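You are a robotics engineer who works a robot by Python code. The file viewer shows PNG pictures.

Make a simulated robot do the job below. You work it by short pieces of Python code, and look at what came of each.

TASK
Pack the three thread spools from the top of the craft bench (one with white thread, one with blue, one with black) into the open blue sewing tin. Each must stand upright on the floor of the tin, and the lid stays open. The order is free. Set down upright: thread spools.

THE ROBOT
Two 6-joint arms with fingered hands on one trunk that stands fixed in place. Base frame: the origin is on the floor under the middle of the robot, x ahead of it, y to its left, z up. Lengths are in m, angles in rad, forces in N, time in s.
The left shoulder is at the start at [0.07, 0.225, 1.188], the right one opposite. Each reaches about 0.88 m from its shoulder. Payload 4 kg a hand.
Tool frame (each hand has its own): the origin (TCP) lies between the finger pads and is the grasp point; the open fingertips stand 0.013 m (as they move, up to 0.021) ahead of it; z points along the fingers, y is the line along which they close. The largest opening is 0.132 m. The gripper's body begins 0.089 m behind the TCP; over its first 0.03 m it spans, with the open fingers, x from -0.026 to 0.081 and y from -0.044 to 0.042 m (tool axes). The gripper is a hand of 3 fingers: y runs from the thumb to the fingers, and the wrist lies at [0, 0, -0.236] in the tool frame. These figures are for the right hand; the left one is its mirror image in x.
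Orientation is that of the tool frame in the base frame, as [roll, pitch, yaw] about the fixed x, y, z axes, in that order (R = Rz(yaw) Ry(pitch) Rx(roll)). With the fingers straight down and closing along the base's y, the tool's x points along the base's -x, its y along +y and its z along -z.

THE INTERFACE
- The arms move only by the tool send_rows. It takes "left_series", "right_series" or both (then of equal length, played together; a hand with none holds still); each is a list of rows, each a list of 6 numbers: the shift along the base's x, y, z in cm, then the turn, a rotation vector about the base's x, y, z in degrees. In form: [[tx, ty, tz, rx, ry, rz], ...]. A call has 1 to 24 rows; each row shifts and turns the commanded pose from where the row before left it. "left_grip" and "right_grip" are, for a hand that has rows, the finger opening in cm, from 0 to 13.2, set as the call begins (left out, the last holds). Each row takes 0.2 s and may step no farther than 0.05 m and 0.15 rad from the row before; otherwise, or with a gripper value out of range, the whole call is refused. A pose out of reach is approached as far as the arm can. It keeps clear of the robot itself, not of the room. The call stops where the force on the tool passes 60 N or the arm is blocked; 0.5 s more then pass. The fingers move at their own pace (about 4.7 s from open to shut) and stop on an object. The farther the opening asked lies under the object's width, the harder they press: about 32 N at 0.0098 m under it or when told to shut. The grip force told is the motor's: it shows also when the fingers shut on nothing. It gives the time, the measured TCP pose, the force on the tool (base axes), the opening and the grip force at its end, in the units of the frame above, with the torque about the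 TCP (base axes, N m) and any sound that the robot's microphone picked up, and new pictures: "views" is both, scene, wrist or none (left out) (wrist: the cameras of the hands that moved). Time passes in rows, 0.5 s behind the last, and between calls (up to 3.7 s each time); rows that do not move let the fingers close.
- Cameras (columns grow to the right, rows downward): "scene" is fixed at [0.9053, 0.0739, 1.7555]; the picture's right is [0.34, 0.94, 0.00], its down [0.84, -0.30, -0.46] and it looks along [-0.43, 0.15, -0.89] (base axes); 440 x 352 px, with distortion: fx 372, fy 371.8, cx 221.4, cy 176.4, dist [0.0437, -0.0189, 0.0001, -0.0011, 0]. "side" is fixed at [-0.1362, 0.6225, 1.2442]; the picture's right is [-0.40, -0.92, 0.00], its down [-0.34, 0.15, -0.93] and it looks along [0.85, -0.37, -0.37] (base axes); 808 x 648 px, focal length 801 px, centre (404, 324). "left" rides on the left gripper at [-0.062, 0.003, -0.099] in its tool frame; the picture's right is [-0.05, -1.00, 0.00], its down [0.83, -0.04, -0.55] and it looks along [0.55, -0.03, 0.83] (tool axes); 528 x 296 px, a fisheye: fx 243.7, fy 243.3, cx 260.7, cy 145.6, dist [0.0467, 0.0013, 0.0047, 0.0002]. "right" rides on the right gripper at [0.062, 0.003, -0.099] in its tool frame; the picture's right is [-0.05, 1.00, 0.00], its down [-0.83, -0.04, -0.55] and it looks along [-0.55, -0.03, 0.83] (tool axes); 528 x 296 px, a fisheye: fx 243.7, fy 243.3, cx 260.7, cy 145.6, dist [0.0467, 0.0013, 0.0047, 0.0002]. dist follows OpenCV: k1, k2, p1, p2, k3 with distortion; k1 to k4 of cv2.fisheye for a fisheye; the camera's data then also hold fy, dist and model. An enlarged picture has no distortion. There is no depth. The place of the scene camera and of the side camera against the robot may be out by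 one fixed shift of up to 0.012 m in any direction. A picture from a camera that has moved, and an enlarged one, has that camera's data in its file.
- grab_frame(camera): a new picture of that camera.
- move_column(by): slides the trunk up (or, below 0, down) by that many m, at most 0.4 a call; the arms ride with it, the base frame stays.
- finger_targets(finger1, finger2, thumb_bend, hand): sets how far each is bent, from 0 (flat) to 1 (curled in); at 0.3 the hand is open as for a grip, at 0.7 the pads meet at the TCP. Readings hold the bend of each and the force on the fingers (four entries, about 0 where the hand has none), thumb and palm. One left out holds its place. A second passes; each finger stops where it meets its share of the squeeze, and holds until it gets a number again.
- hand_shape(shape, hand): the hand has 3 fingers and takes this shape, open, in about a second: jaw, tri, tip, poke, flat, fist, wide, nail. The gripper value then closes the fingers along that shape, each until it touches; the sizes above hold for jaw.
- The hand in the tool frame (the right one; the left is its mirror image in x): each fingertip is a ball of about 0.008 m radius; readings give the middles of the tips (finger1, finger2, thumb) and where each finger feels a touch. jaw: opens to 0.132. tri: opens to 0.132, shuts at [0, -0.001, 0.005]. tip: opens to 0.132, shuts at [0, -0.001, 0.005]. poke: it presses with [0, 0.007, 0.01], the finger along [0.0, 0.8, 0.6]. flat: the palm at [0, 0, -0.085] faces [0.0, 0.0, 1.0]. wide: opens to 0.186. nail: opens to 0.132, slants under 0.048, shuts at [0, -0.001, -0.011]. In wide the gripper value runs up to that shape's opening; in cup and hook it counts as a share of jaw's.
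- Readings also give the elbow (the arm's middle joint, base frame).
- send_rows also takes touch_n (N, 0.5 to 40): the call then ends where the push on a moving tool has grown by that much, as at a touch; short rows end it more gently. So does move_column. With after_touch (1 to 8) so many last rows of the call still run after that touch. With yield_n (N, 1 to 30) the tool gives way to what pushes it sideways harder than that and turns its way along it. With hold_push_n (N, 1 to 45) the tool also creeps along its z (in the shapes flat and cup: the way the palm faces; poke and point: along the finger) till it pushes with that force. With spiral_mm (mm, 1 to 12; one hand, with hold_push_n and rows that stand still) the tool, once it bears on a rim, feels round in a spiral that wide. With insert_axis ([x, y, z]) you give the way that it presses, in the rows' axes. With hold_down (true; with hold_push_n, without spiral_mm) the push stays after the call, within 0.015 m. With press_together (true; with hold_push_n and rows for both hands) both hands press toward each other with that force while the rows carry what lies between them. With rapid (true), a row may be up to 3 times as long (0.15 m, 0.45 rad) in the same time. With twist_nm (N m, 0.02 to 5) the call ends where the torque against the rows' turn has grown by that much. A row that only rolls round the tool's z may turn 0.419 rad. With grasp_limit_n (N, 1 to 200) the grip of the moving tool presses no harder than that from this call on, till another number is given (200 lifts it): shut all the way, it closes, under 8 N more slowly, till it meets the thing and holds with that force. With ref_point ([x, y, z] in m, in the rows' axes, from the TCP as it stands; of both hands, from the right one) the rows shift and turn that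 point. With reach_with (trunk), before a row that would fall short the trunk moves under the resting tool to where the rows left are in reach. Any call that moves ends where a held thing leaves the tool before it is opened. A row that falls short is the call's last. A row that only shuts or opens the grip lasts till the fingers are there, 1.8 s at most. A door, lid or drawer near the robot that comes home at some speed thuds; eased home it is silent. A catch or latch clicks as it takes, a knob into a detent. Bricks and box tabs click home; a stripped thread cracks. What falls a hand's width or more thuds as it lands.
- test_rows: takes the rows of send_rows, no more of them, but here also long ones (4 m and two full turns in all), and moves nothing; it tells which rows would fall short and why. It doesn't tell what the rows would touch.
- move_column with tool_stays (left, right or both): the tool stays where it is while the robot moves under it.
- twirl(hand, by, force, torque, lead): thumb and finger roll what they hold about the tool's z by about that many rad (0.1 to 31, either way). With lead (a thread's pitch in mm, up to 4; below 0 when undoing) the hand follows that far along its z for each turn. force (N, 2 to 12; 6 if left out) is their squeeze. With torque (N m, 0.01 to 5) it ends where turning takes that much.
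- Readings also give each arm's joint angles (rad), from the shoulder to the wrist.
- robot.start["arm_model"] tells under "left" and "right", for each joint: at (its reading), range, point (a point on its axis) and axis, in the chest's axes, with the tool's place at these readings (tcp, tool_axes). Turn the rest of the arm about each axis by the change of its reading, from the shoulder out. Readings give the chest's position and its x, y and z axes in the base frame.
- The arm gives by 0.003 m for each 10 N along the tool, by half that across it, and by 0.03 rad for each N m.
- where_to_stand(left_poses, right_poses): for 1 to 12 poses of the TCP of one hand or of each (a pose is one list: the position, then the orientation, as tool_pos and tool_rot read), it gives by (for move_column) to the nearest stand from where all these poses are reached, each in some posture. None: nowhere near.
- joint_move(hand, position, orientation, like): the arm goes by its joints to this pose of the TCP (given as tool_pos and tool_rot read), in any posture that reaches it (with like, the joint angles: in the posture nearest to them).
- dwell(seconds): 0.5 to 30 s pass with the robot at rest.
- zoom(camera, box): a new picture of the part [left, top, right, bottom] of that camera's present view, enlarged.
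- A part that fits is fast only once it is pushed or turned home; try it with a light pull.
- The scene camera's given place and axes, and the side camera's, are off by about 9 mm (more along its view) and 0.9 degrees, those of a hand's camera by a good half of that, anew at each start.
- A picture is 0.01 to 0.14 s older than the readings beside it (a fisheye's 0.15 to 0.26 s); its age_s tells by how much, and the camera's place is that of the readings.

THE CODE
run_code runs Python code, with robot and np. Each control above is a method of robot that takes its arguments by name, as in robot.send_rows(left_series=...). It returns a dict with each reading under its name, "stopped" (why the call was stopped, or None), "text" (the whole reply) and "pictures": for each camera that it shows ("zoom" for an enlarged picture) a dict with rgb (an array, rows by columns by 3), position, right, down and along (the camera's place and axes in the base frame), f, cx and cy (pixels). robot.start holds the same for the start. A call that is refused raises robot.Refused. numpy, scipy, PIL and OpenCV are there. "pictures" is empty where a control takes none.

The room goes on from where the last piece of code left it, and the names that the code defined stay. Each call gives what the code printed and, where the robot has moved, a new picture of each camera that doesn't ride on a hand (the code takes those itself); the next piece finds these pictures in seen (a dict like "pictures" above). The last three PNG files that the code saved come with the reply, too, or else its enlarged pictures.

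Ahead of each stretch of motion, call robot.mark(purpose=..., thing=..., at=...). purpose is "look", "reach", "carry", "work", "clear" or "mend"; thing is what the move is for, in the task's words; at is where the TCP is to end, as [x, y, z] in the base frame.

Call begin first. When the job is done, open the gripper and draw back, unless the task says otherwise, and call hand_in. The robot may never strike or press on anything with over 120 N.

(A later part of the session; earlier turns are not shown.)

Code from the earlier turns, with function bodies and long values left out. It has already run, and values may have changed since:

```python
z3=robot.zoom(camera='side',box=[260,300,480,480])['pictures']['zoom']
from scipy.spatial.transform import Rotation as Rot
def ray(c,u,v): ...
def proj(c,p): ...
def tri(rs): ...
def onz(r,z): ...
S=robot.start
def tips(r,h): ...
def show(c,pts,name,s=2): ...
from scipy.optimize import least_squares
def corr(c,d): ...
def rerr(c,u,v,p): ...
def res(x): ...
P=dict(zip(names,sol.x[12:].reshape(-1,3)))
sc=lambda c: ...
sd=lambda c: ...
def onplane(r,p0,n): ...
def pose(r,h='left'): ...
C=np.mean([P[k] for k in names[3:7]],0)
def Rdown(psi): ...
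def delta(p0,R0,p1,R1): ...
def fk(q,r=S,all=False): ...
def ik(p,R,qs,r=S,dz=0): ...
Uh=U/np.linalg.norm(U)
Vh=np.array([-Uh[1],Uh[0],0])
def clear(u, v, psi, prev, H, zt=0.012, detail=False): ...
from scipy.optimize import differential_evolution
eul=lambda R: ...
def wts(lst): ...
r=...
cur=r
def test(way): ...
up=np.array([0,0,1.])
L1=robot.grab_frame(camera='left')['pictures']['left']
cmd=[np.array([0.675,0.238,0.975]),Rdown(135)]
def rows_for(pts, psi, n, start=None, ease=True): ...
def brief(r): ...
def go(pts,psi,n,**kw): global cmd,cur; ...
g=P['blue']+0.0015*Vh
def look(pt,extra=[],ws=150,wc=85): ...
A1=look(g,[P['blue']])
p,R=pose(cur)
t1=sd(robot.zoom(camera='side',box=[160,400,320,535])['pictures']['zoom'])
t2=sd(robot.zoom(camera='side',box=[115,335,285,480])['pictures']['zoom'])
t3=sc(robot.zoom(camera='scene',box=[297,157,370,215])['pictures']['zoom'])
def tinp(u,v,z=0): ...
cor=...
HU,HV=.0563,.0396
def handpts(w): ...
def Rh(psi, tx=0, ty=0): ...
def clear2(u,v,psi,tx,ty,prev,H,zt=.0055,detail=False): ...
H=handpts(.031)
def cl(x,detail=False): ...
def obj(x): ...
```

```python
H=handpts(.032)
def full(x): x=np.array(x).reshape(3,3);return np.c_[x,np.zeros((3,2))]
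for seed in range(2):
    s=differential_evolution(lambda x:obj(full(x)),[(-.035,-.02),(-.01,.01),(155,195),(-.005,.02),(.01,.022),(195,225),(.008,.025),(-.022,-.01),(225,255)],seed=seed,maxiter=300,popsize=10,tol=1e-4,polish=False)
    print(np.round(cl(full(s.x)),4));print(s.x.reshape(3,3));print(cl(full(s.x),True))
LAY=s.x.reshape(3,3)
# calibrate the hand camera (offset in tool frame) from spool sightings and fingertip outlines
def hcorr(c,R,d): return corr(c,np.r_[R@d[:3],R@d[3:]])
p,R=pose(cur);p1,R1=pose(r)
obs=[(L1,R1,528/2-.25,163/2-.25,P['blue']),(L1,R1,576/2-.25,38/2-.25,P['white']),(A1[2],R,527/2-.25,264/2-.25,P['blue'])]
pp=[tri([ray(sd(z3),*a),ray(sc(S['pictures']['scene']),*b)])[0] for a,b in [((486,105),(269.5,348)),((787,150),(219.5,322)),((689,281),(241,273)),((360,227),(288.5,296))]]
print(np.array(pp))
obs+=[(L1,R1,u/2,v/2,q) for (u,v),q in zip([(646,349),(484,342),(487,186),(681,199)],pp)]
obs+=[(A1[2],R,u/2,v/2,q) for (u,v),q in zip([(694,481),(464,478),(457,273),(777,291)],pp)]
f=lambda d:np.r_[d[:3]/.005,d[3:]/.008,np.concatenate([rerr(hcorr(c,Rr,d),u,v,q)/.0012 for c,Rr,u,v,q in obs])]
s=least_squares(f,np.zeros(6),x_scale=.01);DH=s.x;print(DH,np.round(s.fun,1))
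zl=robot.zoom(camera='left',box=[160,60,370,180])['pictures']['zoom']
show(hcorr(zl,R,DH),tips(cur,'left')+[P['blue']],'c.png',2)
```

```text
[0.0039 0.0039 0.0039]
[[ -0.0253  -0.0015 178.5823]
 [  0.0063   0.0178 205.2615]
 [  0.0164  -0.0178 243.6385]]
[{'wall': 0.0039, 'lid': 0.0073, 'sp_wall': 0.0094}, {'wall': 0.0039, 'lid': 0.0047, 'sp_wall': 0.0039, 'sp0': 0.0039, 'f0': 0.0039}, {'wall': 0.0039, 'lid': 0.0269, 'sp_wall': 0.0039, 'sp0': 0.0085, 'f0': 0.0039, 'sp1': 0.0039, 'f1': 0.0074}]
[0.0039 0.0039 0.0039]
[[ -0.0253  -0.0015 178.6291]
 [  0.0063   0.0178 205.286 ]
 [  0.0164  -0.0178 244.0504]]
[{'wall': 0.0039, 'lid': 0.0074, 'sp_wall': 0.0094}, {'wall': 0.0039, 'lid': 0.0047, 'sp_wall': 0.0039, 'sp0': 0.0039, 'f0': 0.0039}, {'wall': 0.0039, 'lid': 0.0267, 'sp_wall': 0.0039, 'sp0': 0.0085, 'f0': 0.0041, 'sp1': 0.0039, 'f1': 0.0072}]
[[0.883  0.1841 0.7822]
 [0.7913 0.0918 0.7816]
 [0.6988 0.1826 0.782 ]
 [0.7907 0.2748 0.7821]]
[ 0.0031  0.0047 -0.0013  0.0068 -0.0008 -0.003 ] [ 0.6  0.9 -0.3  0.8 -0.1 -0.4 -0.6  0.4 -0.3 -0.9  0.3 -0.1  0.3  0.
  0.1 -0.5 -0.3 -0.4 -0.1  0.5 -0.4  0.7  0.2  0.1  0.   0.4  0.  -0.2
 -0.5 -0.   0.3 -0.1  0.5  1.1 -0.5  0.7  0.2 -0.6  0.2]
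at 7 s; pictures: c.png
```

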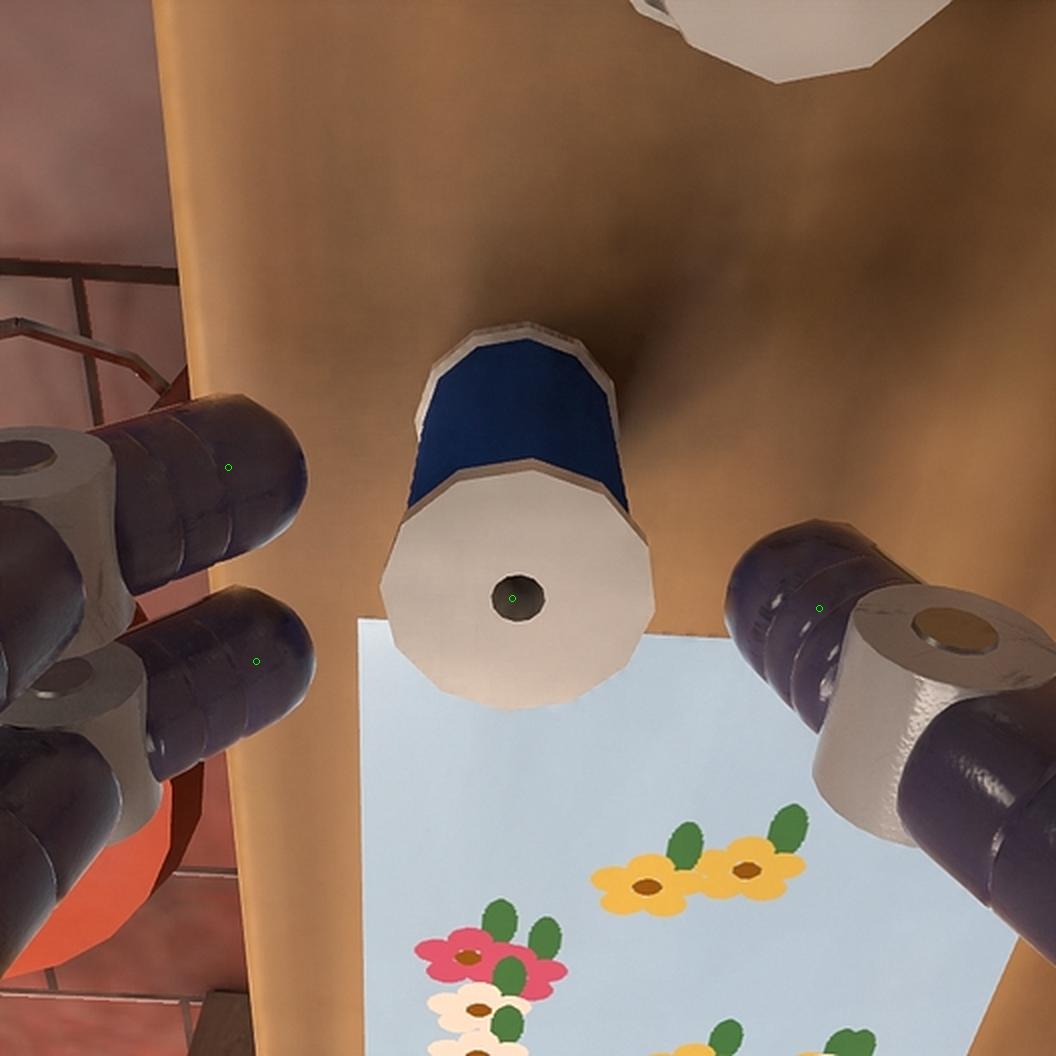

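```python
q=onz(ray(hcorr(zl,R,DH),518/2,598/2),.8335);print(q,R.T@(q-p))
Z=[0.]*6
d=np.array([-0.0003,0.0003,-0.0063])
cur=robot.send_rows(left_series=[[float(x) for x in d*100]+[0,0,0]]+[Z]*5,left_grip=0,grasp_limit_n=10);cmd[0]=cmd[0]+d
brief(cur)
def look(pt,extra=[],ws=150,wc=85,box=[160,40,370,200]):
    S_=S['pictures']
    u,v=proj(sd(S_['side']),pt);a=sd(robot.zoom(camera='side',box=[int(u-ws/2),int(v-ws*.4),int(u+ws/2),int(v+ws*.4)])['pictures']['zoom'])
    u,v=proj(sc(S_['scene']),pt);b=sc(robot.zoom(camera='scene',box=[int(u-wc/2),int(v-wc*.4),int(u+wc/2),int(v+wc*.4)])['pictures']['zoom'])
    c=hcorr(robot.zoom(camera='left',box=box)['pictures']['zoom'],pose(cur)[1],DH)
    pts=tips(cur,'left')+list(extra)
    show(a,pts,'a.png',1);show(b,pts,'b.png',2);show(c,pts,'c.png',2)
    return a,b,c
A2=look(g,[P['blue']])
```

```text
[0.6915 0.2255 0.8335] [-0.0007  0.0013  0.0012]
{'stopped': None, 'time': 8.9, 'left_tool_pos': [0.6926, 0.2268, 0.829], 'left_tool_rot': [3.137, 0.006, -0.784], 'left_wrist_force': [0.3, 0.1, 0.5], 'left_width': 0.0233, 'left_gripper_force': 9.9, 'left_bend': [0.63, 0.63, 0.64], 'left_finger forces': [3.1, 2.8, 0.0, 0.1, 6.2, 0.1], 'left_fingertips': [[-0.0128, 0.0203, 0.0048], [0.012, 0.02, 0.0058], [-0.0004, -0.0179, 0.0048]], 'left_joint angles': [1.787, 0.002, 0.0, 0.796, -0.002, -0.981, -2.354]}
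left_touch: [[-0.0085, 0.0138, 0.0055], [0.0074, 0.0157, 0.0054], [0.0002, -0.0124, 0.0036]]
left joints allow a turn about the tool's z of: [0.524, -5.236]
at 9 s; pictures: scene, side, a.png, b.png, c.png
```

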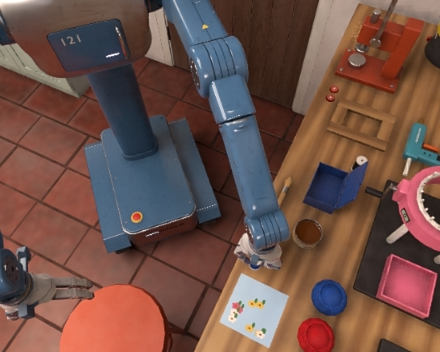

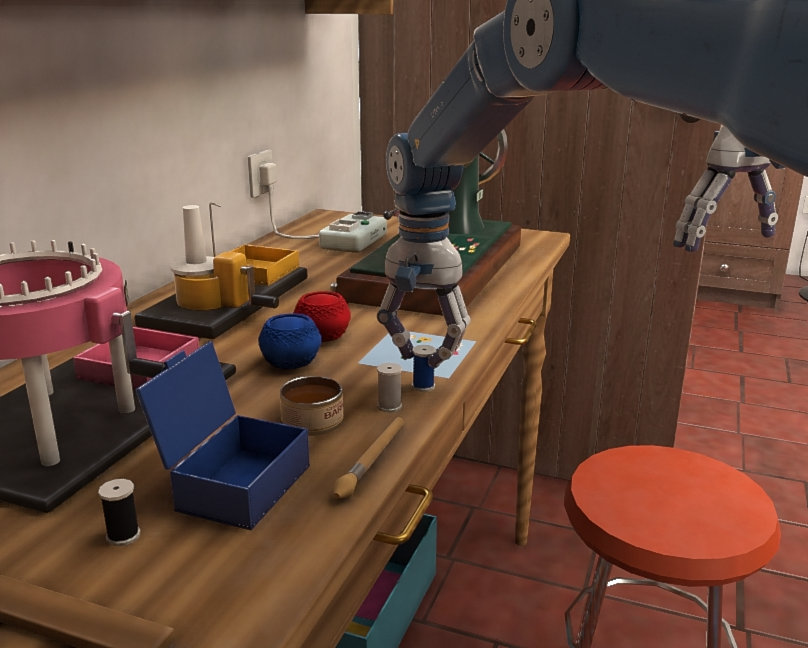

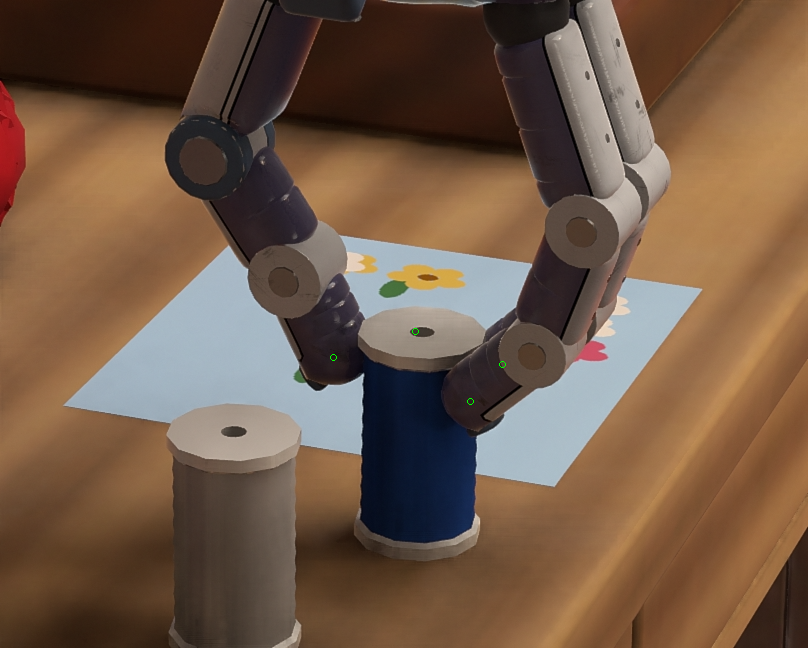

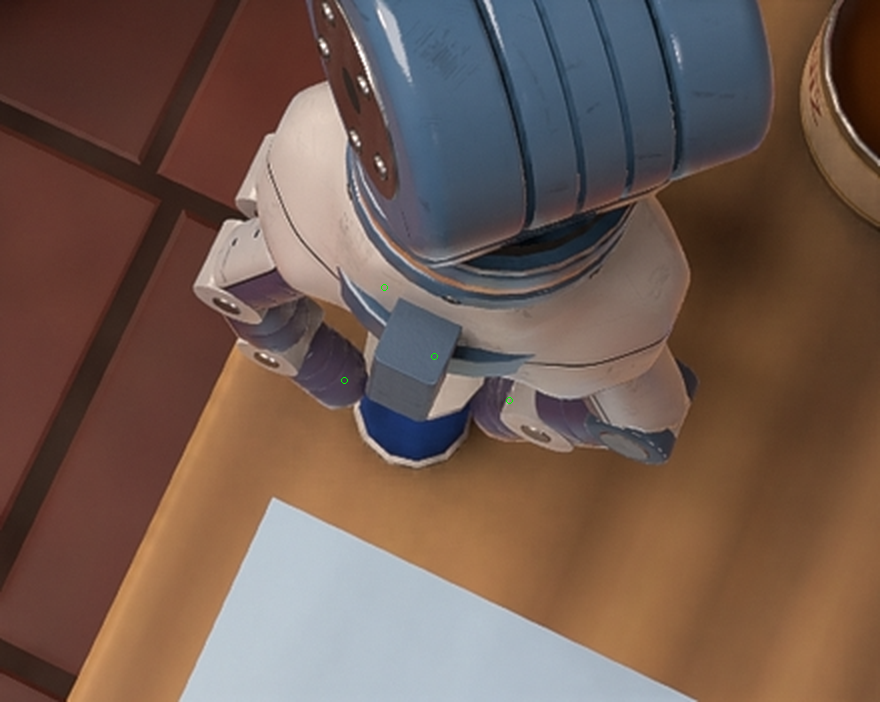

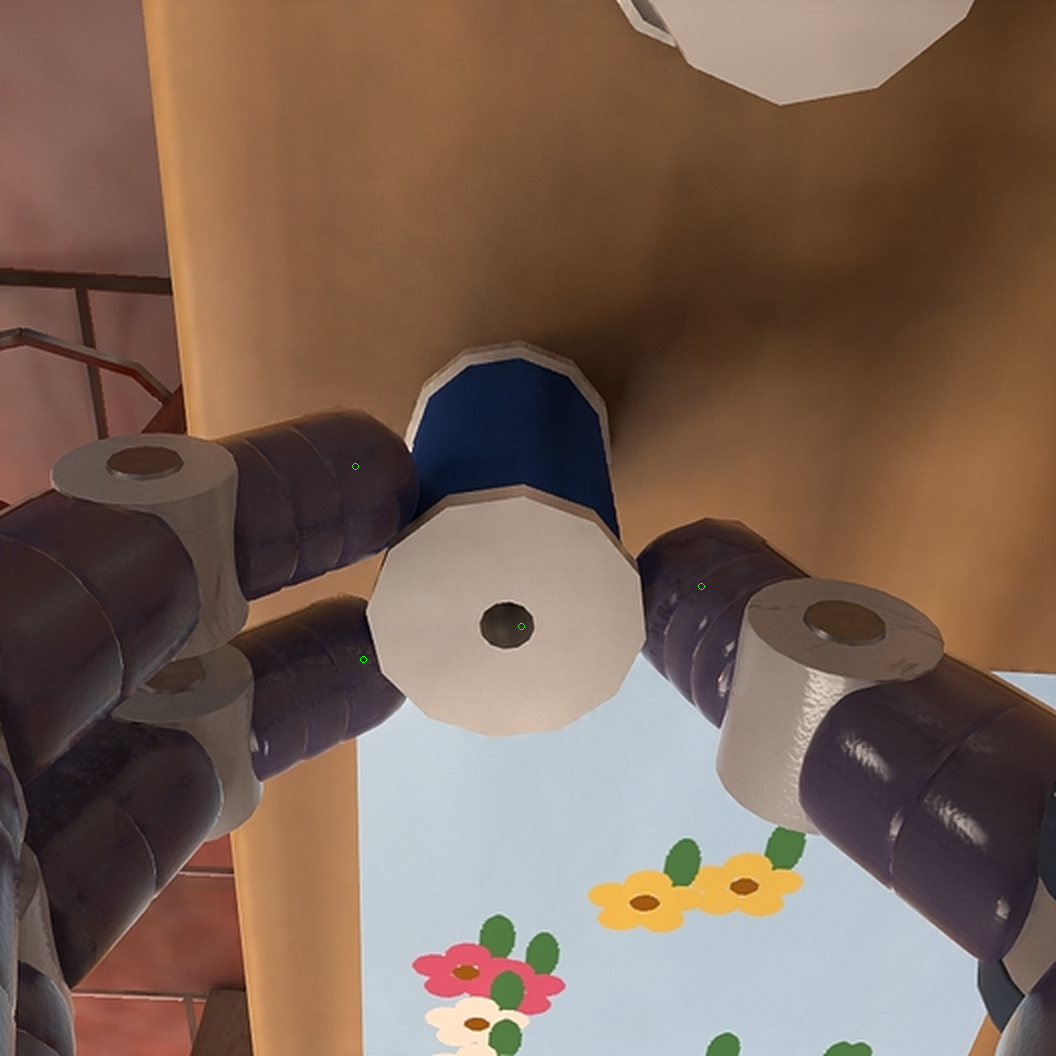

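```python
p,R=pose(cur)
q=onz(ray(A2[2],508/2,625/2),.8335);off=R.T@(q-p);print('in hand',off)
LAY=np.array([[-.0262,-.0012,178],[.0065,.0178,205],[.0168,-.0178,244]])
def place_tcp(i,off,z):
    t=tinp(*LAY[i,:2])-Rdown(LAY[i,2])@np.array([off[0],off[1],0]);t[2]=z;return t
t=place_tcp(0,off,.886)
c0=cmd[0]
pts=[c0+.09*up,c0+.13*up,t+.07*up,t]
rows,Q,_=rows_for(pts,178,17);print(np.round(Q,3))
robot.mark(purpose='carry',thing='blue thread spool',at=[float(t[0]),float(t[1]),0.832])
go(pts,178,17)
A3=look(t-.03*up,cor[:4],ws=240,wc=100,box=[120,0,400,230])
```

```text
in hand [ 0.0001  0.0038 -0.0045]
[[0.692 0.226 0.829]
 [0.692 0.226 0.838]
 [0.692 0.227 0.853]
 [0.691 0.229 0.871]
 [0.687 0.236 0.893]
 [0.678 0.252 0.912]
 [0.665 0.275 0.925]
 [0.651 0.302 0.933]
 [0.635 0.331 0.937]
 [0.619 0.36  0.939]
 [0.603 0.389 0.938]
 [0.588 0.417 0.935]
 [0.574 0.442 0.93 ]
 [0.562 0.465 0.924]
 [0.551 0.484 0.916]
 [0.544 0.498 0.906]
 [0.539 0.506 0.895]
 [0.538 0.508 0.886]]
{'stopped': None, 'time': 12.9, 'left_tool_pos': [0.5379, 0.5068, 0.8864], 'left_tool_rot': [3.141, 0.005, -0.037], 'left_wrist_force': [0.0, 0.5, 0.5], 'left_width': 0.0217, 'left_gripper_force': 10.0, 'left_bend': [0.63, 0.63, 0.64], 'left_finger forces': [4.3, 4.1, 0.0, 0.1, 8.6, 0.0], 'left_fingertips': [[-0.0122, 0.0189, 0.0046], [0.0117, 0.0191, 0.0052], [-0.0004, -0.0179, 0.0048]], 'left_joint angles': [2.288, 0.754, 0.0, 1.379, -0.63, -0.852, -1.782]}
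left_touch: [[-0.0081, 0.014, 0.0051], [0.0083, 0.0146, 0.0051], [-0.0007, -0.0124, 0.0037]]
left joints allow a turn about the tool's z of: [1.047, -4.712]
aim [0.5382 0.508  0.886 ]
at 13 s; pictures: scene, side, a.png, b.png, c.png
```

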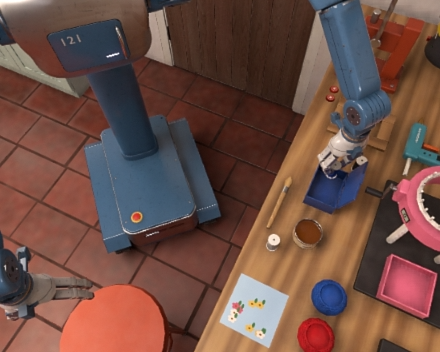

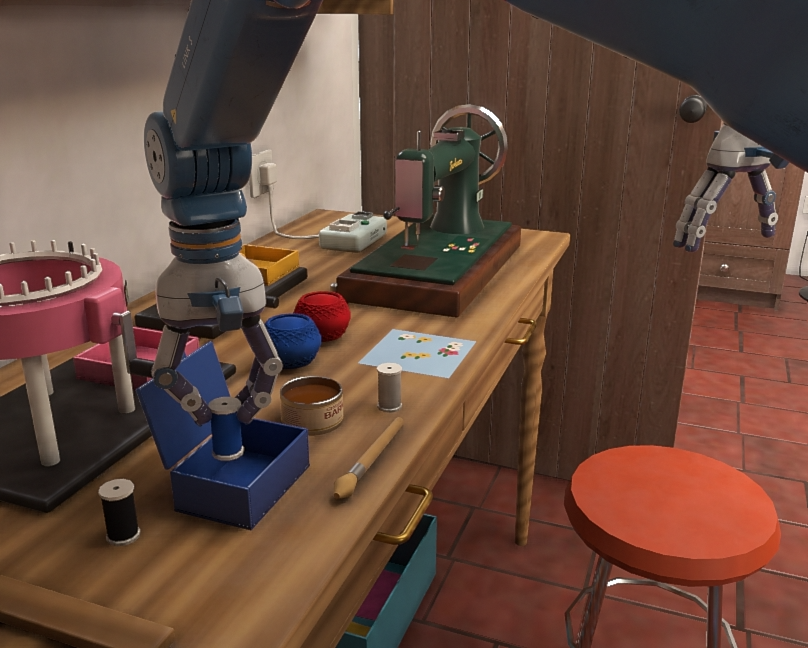

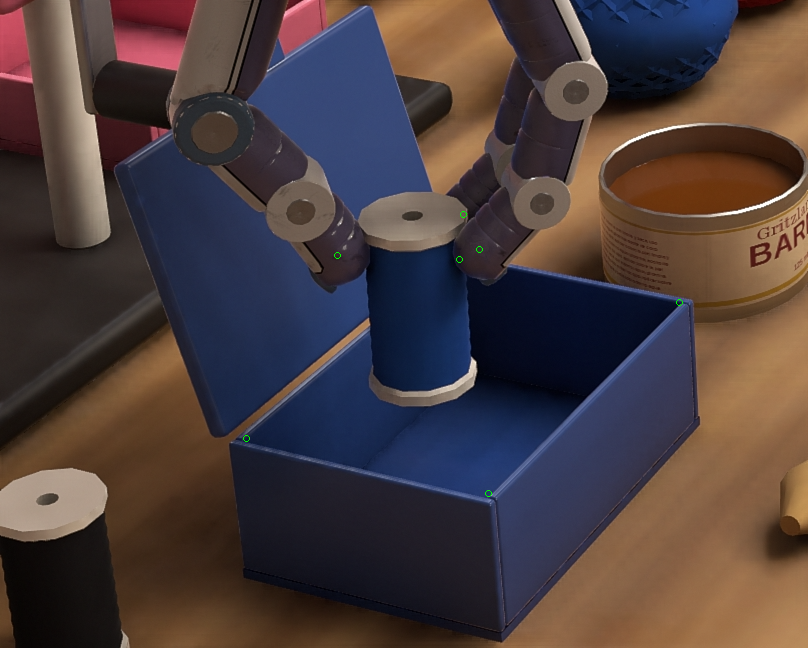

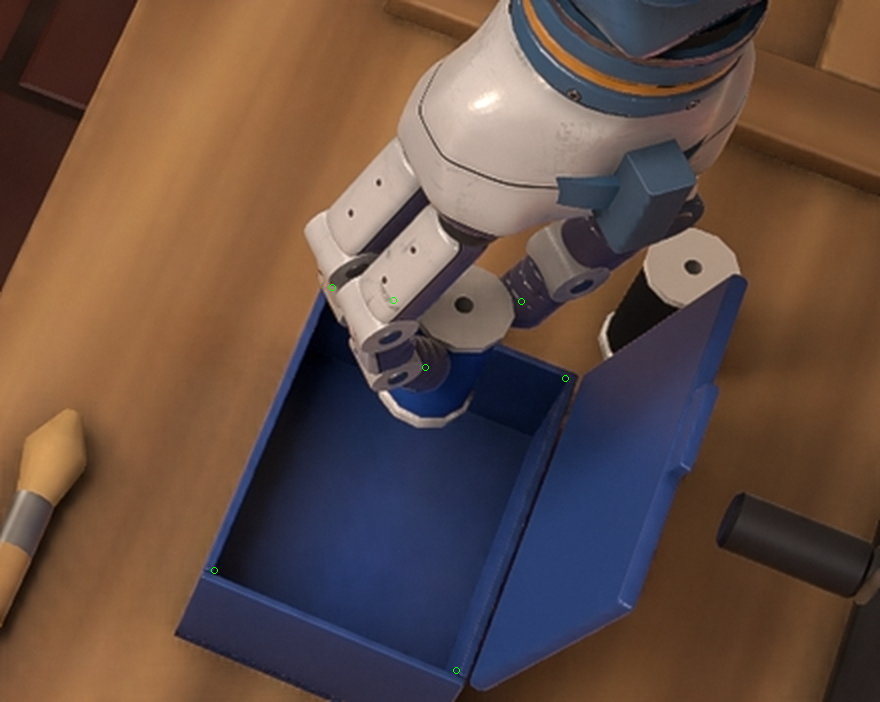

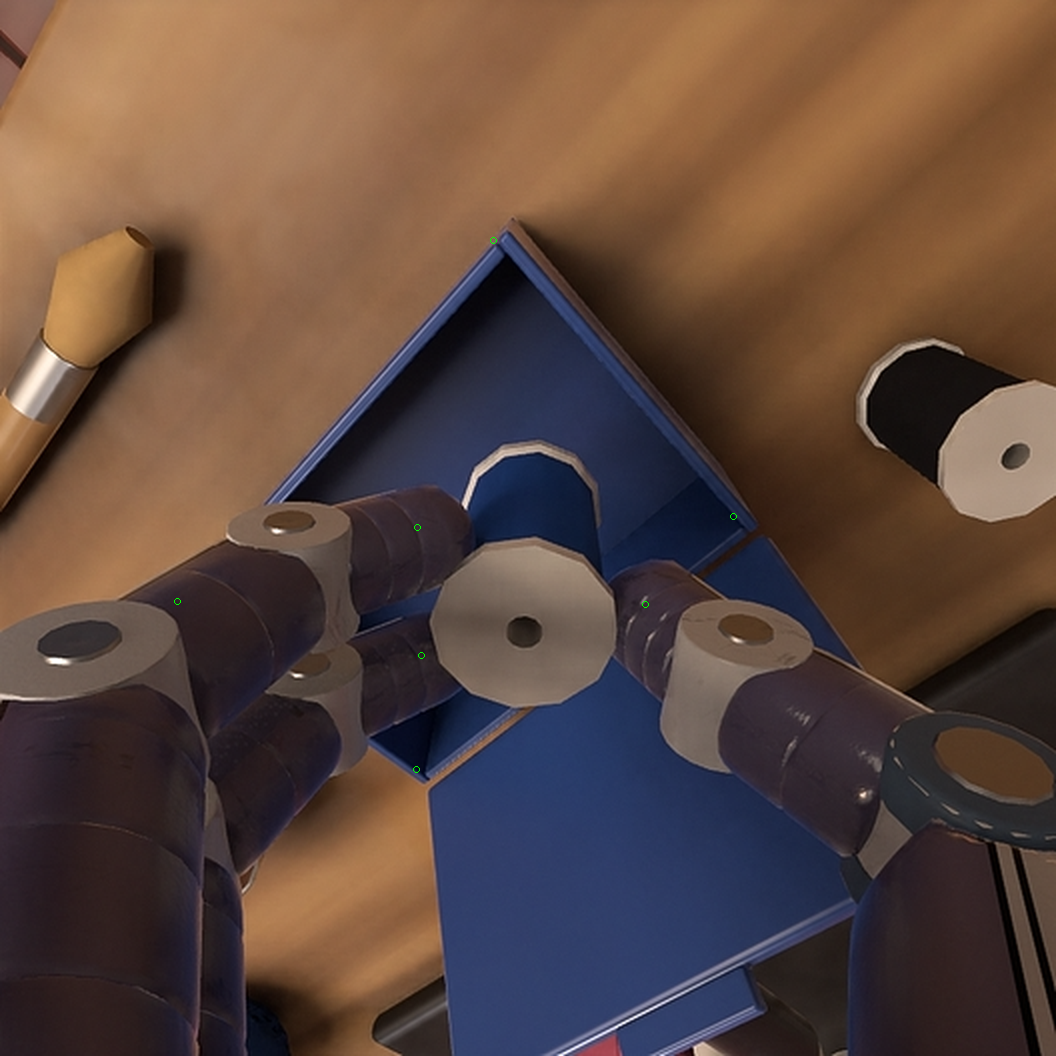

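```python
intin=lambda q:np.array([(q-C)@Uh,(q-C)@Vh,q[2]-C[2]])
p,R=pose(cur)
top,e=tri([ray(A3[0],412.5,215.5),ray(A3[1],464/2,305/2)]);print(intin(top),e,R.T@(top-p))
bot,e=tri([ray(A3[0],423,377),ray(A3[1],427/2,381/2)]);print(intin(bot),e,R.T@(bot-p))
print('handcam top',R.T@(onz(ray(A3[2],524/2,632/2),top[2])-p),'bot',R.T@(onz(ray(A3[2],531/2,508/2),top[2]-.049)-p))
for u,v in[(503,250),(741,526),(426,775)]:print('corner',intin(onz(ray(A3[2],u/2,v/2),C[2])))
print('black',onz(ray(A3[2],1016/2,456/2),.8333),P['black'])
```

```text
[-0.0266 -0.0025  0.0637] [np.float64(7.416299666569419e-05), np.float64(7.41629966658165e-05)] [-0.0009  0.0033 -0.0036]
[-0.0281 -0.0017  0.0129] [np.float64(0.0002733098066031875), np.float64(0.0002733098066032247)] [-0.0012  0.0016  0.0471]
handcam top [ 0.0007  0.002  -0.0036] bot [0.0004 0.0004 0.0454]
corner [-0.0562 -0.0366  0.    ]
corner [-0.0558  0.0423  0.    ]
corner [0.0556 0.0424 0.    ]
black [0.528  0.6097 0.8333] [0.5249 0.6083 0.8333]
at 13 s; pictures: none, as the robot has not moved
```

```python
def lower(dxy,zend):
    global cur,cmd
    tot=cmd[0][2]-zend
    fine=[.003,.002,.0015,.001,.001,.0008,.0007]
    n=max(1,int(np.ceil((tot-sum(fine))/.005)))
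    rows=[[dxy[0]*100/n,dxy[1]*100/n,-(tot-sum(fine))*100/n,0,0,0]]*n+[[0,0,-f*100,0,0,0] for f in fine]
    cur=robot.send_rows(left_series=[[float(x) for x in r_] for r_ in rows],touch_n=2.5)
    cmd[0]=cmd[0]+[dxy[0],dxy[1],-tot]
    if cur['stopped']: cmd[0][2]=pose(cur)[0][2]
    brief(cur)
lower([0.0003,0.0005],.8312)
A4=look(pose(cur)[0]+.005*up,cor[:4],ws=240,wc=100,box=[120,0,400,230])
```

```text
{'stopped': "stopped in row 16 (left hand): the force on the tool changed by as much as was asked; the commanded pose now lies on the row's line, as far along as the tool got", 'time': 16.9, 'left_tool_pos': [0.5384, 0.5093, 0.8328], 'left_tool_rot': [3.139, 0.002, -0.033], 'left_wrist_force': [-0.2, -0.8, 0.6], 'left_width': 0.0215, 'left_gripper_force': 10.1, 'left_bend': [0.63, 0.63, 0.64], 'left_finger forces': [4.5, 4.2, 0.0, 0.2, 8.8, 0.1], 'left_fingertips': [[-0.0122, 0.0189, 0.0046], [0.0117, 0.0191, 0.0052], [-0.0004, -0.0179, 0.0048]], 'left_joint angles': [2.129, 0.724, 0.0, 1.321, -0.522, -0.747, -1.852]}
left_touch: [[-0.0083, 0.0137, 0.0049], [0.008, 0.0149, 0.005], [0.0004, -0.0117, 0.0045]]
left joints allow a turn about the tool's z of: [1.047, -4.887]
stopped in row 16 (left hand): the force on the tool changed by as much as was asked; the commanded pose now lies on the row's line, as far along as the tool got
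at 17 s; pictures: scene, side, a.png, b.png, c.png
```

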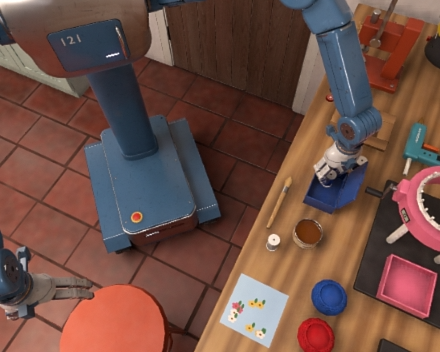

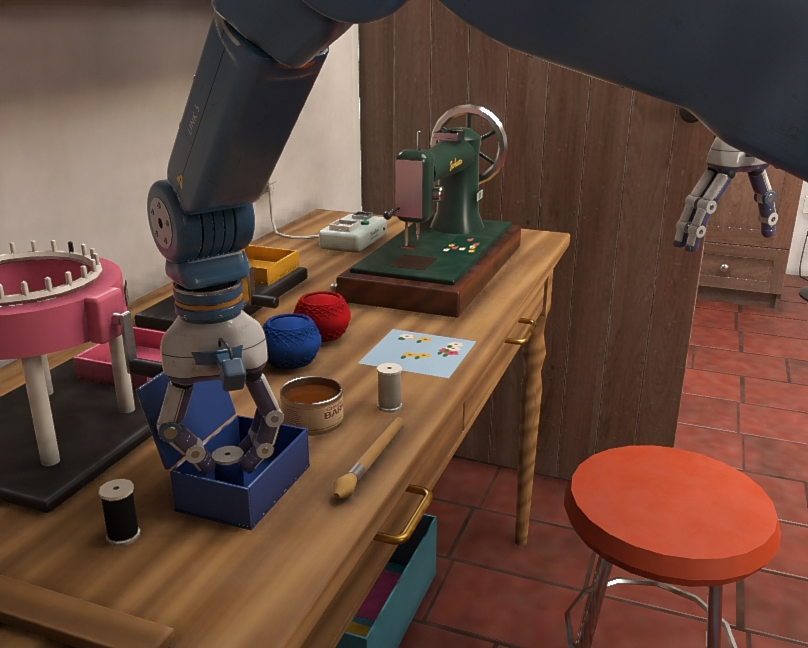

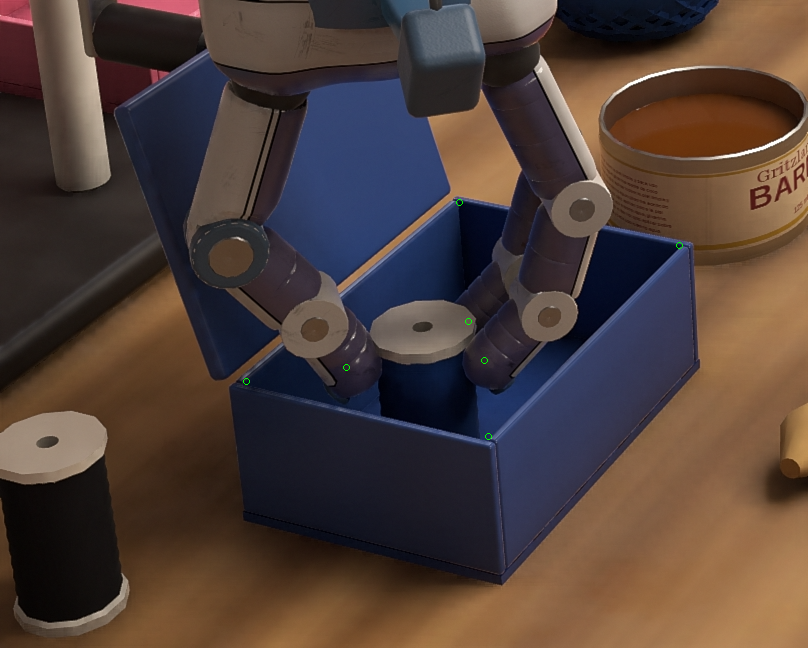

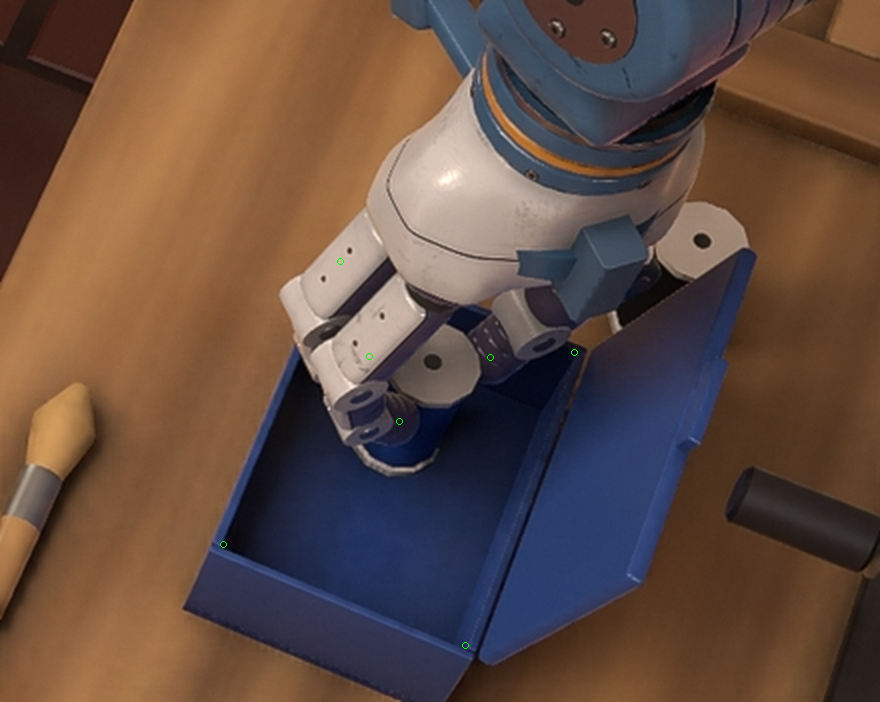

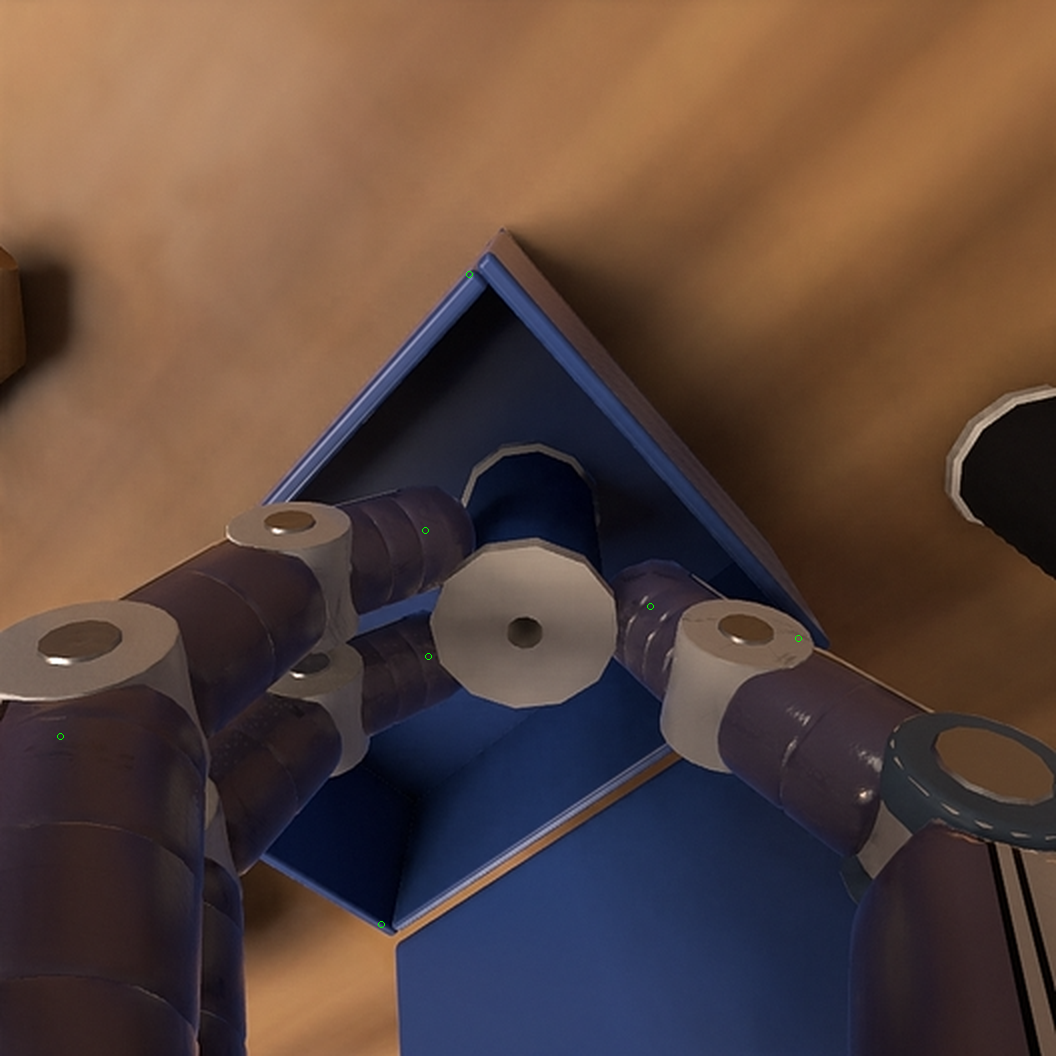

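```python
robot.mark(purpose='clear',thing='blue thread spool',at=[float(cmd[0][0]),float(cmd[0][1]),0.865])
cur=robot.send_rows(left_series=[Z],left_grip=3.2);brief(cur)
A5=look(pose(cur)[0]+.005*up,cor[:4],ws=240,wc=100,box=[160,40,370,200])
```

```text
{'stopped': None, 'time': 17.9, 'left_tool_pos': [0.5384, 0.5094, 0.8324], 'left_tool_rot': [3.139, 0.002, -0.033], 'left_wrist_force': [-0.3, -0.1, -0.7], 'left_width': 0.0312, 'left_gripper_force': 0.0, 'left_bend': [0.6, 0.6, 0.61], 'left_finger forces': [0.0, 0.2, 0.1, 0.0, 0.0, 0.0], 'left_fingertips': [[-0.0117, 0.0233, 0.0054], [0.0116, 0.0236, 0.0047], [0.0004, -0.0242, 0.0035]], 'left_joint angles': [2.129, 0.724, 0.0, 1.321, -0.522, -0.745, -1.852]}
left joints allow a turn about the tool's z of: [1.047, -4.887]
at 18 s; pictures: scene, side, a.png, b.png, c.png
```

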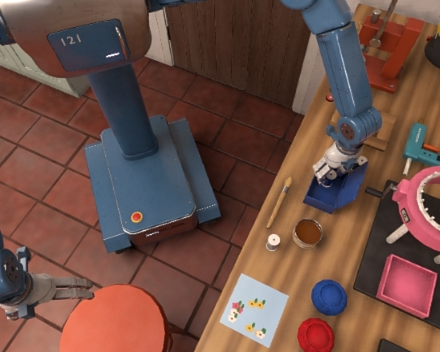

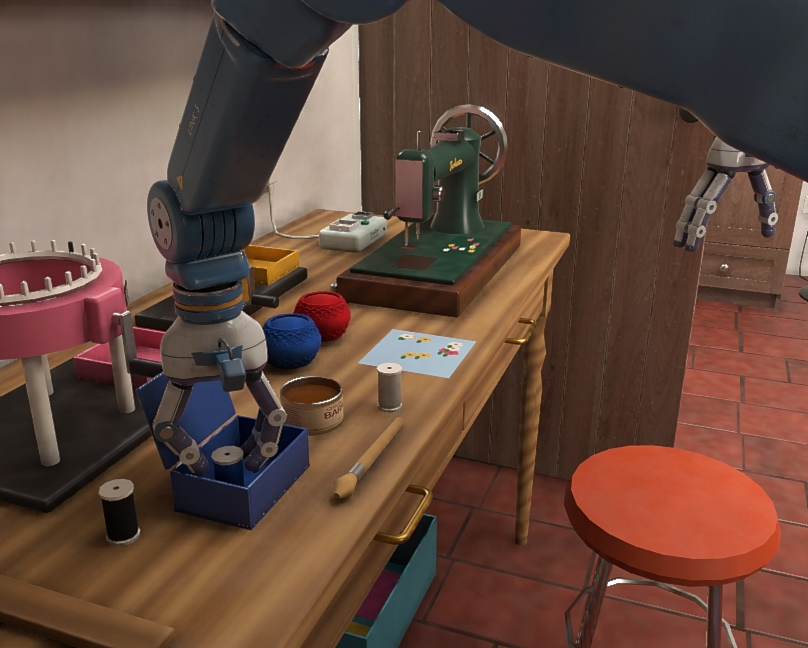

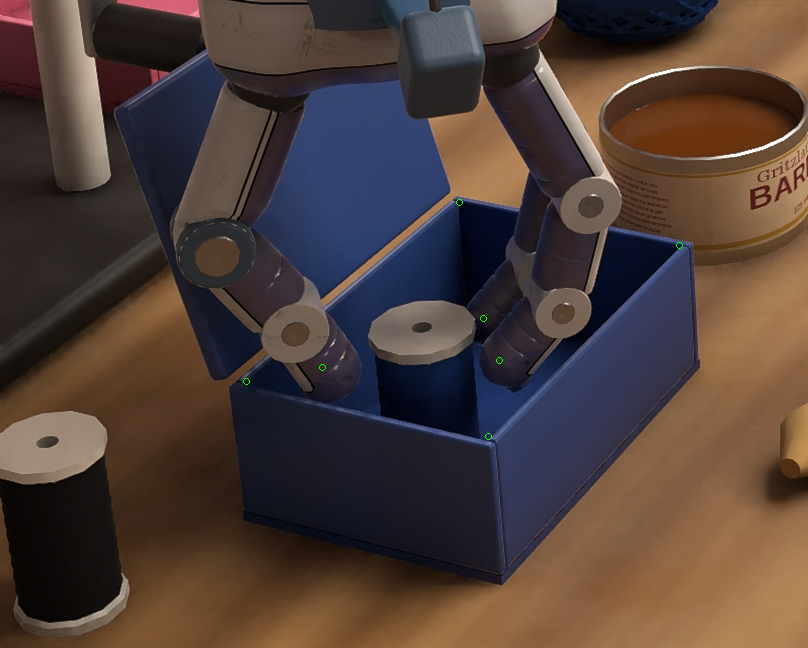

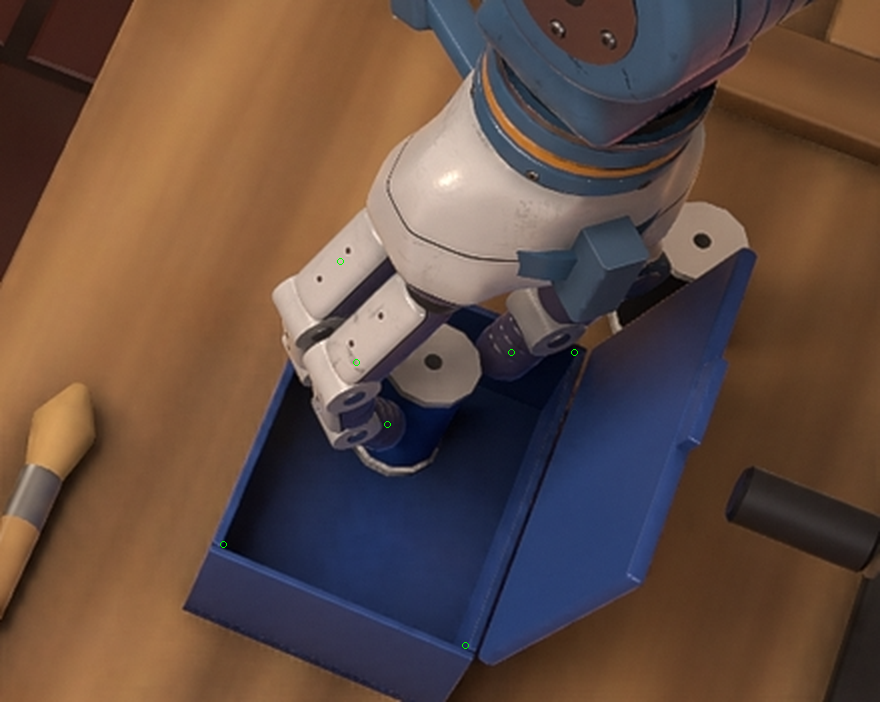

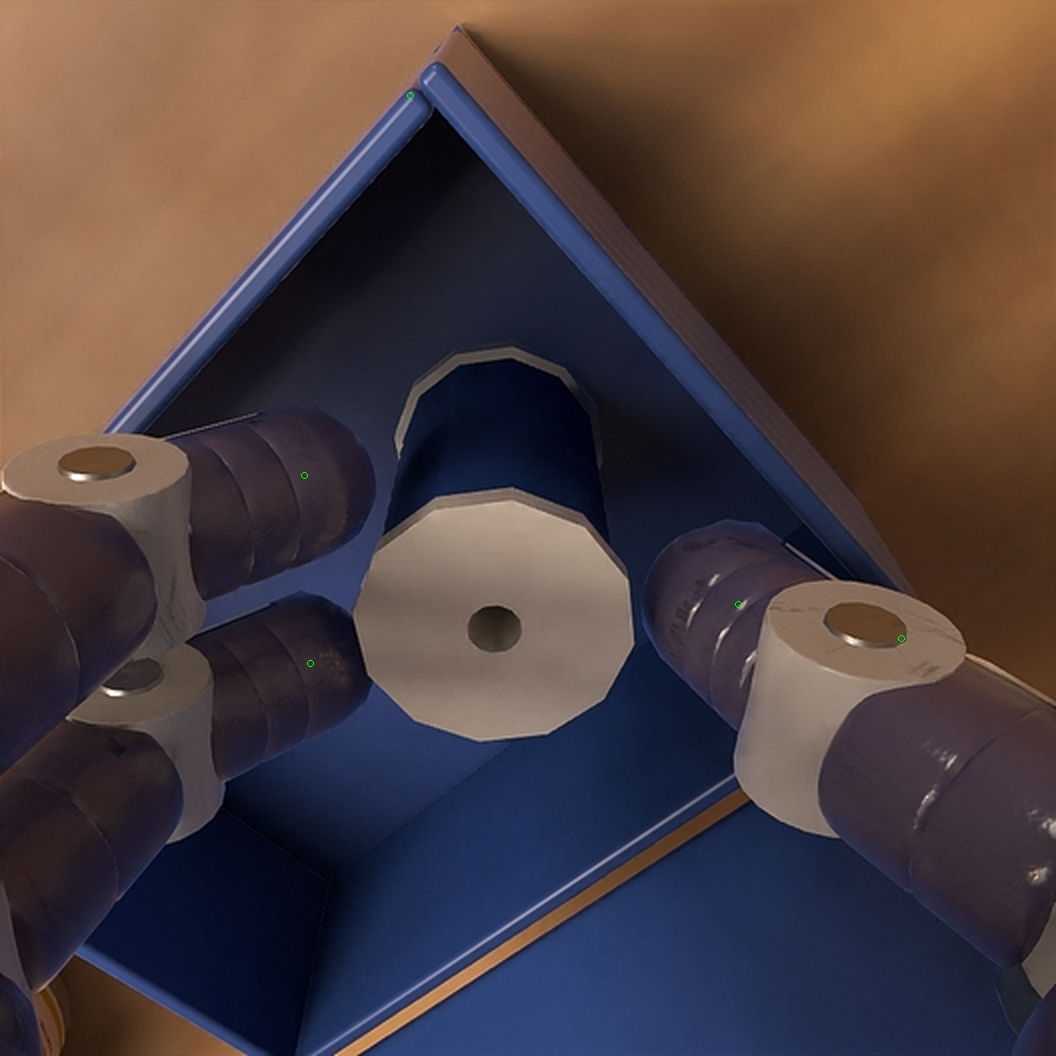

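```python
p,R=pose(cur)
top,e=tri([ray(A5[0],421.5,327),ray(A5[1],433.5/2,361.5/2)]);print(intin(top),e,R.T@(top-p));BL=top
print('handcam',R.T@(onz(ray(A5[2],494/2,629/2),top[2])-p))
for t_,rr in zip(tips(cur,'left'),(.0078,.0078,.009)):print('gap',np.linalg.norm((t_-top)[:2])-rr-.0152)
def pathclear(Q,R0,R1,w,spools,held=False):
    Hh=handpts(w)
    if held: Hh=np.r_[Hh,[[.012*np.cos(a),.003+.012*np.sin(a),z,.003] for a in np.arange(12)*np.pi/6 for z in(.015,.03,.045)]]
    rv=Rot.from_matrix(R1@R0.T).as_rotvec();s=np.r_[0,np.cumsum(np.linalg.norm(np.diff(Q,axis=0),axis=1))];s/=s[-1]
    for q,f in zip(Q,s):
        Rt=np.array([Uh,Vh,up])@Rot.from_rotvec(rv*f).as_matrix()@R0
        X=Hh[:,:3]@Rt.T+intin(q);r_=Hh[:,3]
        n=np.array([-.955,.297]);tt=np.array([.297,.955]);Y=X[:,1:]-[.044,0];ss=Y@tt
        dl=np.sqrt(np.maximum(abs(Y@n)-.002,0)**2+np.maximum(np.maximum(ss-np.where(abs(X[:,0])<.03,.097,.088),-ss),0)**2+np.maximum(abs(X[:,0])-.06,0)**2)-r_
        db=np.sqrt(np.maximum(abs(X[:,0])-.059,0)**2+np.maximum(abs(X[:,1])-.042,0)**2+np.maximum(X[:,2],0)**2)-r_
        ds=[(np.hypot(np.maximum(np.hypot(*(X[:,:2]-intin(a)[:2]).T)-.0153,0),np.maximum(X[:,2]-intin(a)[2],0))-r_).min() for a in spools]
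        print(np.round(intin(q),3),'lid %.3f box %.3f'%(dl.min(),db.min()),np.round(ds,3))
PSK=155
gk=P['black']-Rdown(PSK)@[0,.0025,0];gk[2]=.8288
s0=cmd[0]+R[:,1]*.0015+.022*up
ptsK=[s0+.03*up,tinp(-.13,-.01,.055),tinp(-.115,.066,.065),gk+.06*up,gk]
rows,Q,R1=rows_for(ptsK,PSK,14,start=[s0,cmd[1]])
pathclear(Q,cmd[1],R1,.046,[BL,P['black']])
```

```text
[-0.0276 -0.001   0.01  ] [np.float64(0.000102740129892532), np.float64(0.00010274012989269666)] [-0.001   0.0041 -0.004 ]
handcam [ 0.0003  0.0029 -0.004 ]
gap -0.001009870968155701
gap 0.00025551467430148453
gap 0.004113110280303546
[-0.028  0.001  0.028] lid 0.011 box 0.014 [0.013 0.049]
[-0.029  0.001  0.033] lid 0.012 box 0.019 [0.016 0.049]
[-0.035  0.001  0.039] lid 0.014 box 0.025 [0.019 0.048]
[-0.044  0.001  0.045] lid 0.017 box 0.030 [0.021 0.044]
[-0.056  0.003  0.049] lid 0.020 box 0.034 [0.024 0.04 ]
[-0.071  0.007  0.053] lid 0.026 box 0.038 [0.028 0.036]
[-0.085  0.014  0.055] lid 0.034 box 0.041 [0.033 0.036]
[-0.098  0.025  0.057] lid 0.044 box 0.043 [0.041 0.037]
[-0.108  0.039  0.057] lid 0.036 box 0.047 [0.049 0.037]
[-0.112  0.054  0.052] lid 0.028 box 0.044 [0.054 0.034]
[-0.111  0.063  0.04 ] lid 0.022 box 0.035 [0.052 0.024]
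[-0.11   0.065  0.027] lid 0.020 box 0.027 [0.044 0.014]
[-0.11   0.066  0.016] lid 0.019 box 0.022 [0.038 0.008]
[-0.11   0.066  0.008] lid 0.016 box 0.020 [0.035 0.008]
[-0.11   0.066  0.002] lid 0.012 box 0.017 [0.034 0.008]
at 18 s; pictures: none, as the robot has not moved
```

```python
sh=R@np.array([-.0007,.0018,0]);sh[2]=0
rows=[[sh[0]*100,sh[1]*100,0,0,0,0]]+[[0,0,z,0,0,0] for z in(.3,.5,.7,.8)]
cur=robot.send_rows(left_series=[[float(x) for x in a] for a in rows],left_grip=3.55);cmd[0]=cmd[0]+sh+.023*up;brief(cur)
robot.mark(purpose='reach',thing='black thread spool',at=[float(x) for x in gk])
gk=P['black']-Rdown(PSK)@[-.0005,.0032,0];gk[2]=.8288
ptsK=[cmd[0]+.03*up,tinp(-.13,-.01,.055),tinp(-.115,.066,.065),gk+.06*up,gk]
if not cur['stopped']:
    go(ptsK,PSK,13,left_grip=4.4)
A6=look(gk,[P['black'],BL],ws=230,wc=100,box=[160,40,370,200])
```

```text
{'stopped': None, 'time': 19.3, 'left_tool_pos': [0.5359, 0.5077, 0.8535], 'left_tool_rot': [3.139, 0.002, -0.033], 'left_wrist_force': [-0.1, -0.5, 0.6], 'left_width': 0.0358, 'left_gripper_force': 0.1, 'left_bend': [0.59, 0.59, 0.59], 'left_finger forces': [0.1, 0.0, 0.1, 0.0, 0.0, 0.1], 'left_fingertips': [[-0.012, 0.0264, 0.0049], [0.0122, 0.0266, 0.0045], [-0.0003, -0.0267, 0.0043]], 'left_joint angles': [2.206, 0.742, 0.0, 1.361, -0.583, -0.784, -1.808]}
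left joints allow a turn about the tool's z of: [1.047, -4.887]
{'stopped': None, 'time': 22.4, 'left_tool_pos': [0.5258, 0.6117, 0.8276], 'left_tool_rot': [3.135, -0.002, -0.435], 'left_wrist_force': [-0.1, 0.0, 0.3], 'left_width': 0.0433, 'left_gripper_force': 0.1, 'left_bend': [0.57, 0.57, 0.57], 'left_finger forces': [0.0, 0.1, 0.1, 0.0, 0.0, 0.0], 'left_fingertips': [[-0.0122, 0.0299, 0.0052], [0.0119, 0.0301, 0.0052], [-0.0001, -0.0304, 0.004]], 'left_joint angles': [1.967, 0.826, 0.0, 0.96, -0.346, -0.909, -2.574]}
left joints allow a turn about the tool's z of: [0.349, -5.585]
aim [0.5267 0.611  0.8288]
Traceback (most recent call last):
  File "code24", line 10, in <module>
    A6=look(gk,[P['black'],BL],ws=230,wc=100,box=[160,40,370,200])
  File "code18", line 9, in look
    u,v=proj(sd(S_['side']),pt);a=sd(robot.zoom(camera='side',box=[int(u-ws/2),int(v-ws*.4),int(u+ws/2),int(v+ws*.4)])['pictures']['zoom'])
                                     ~~~~~~~~~~^^^^^^^^^^^^^^^^^^^^^^^^^^^^^^^^^^^^^^^^^^^^^^^^^^^^^^^^^^^^^^^^^^^^^^^
Refused: -1 is not a number from 0 to 808
at 22 s; pictures: scene, side
```

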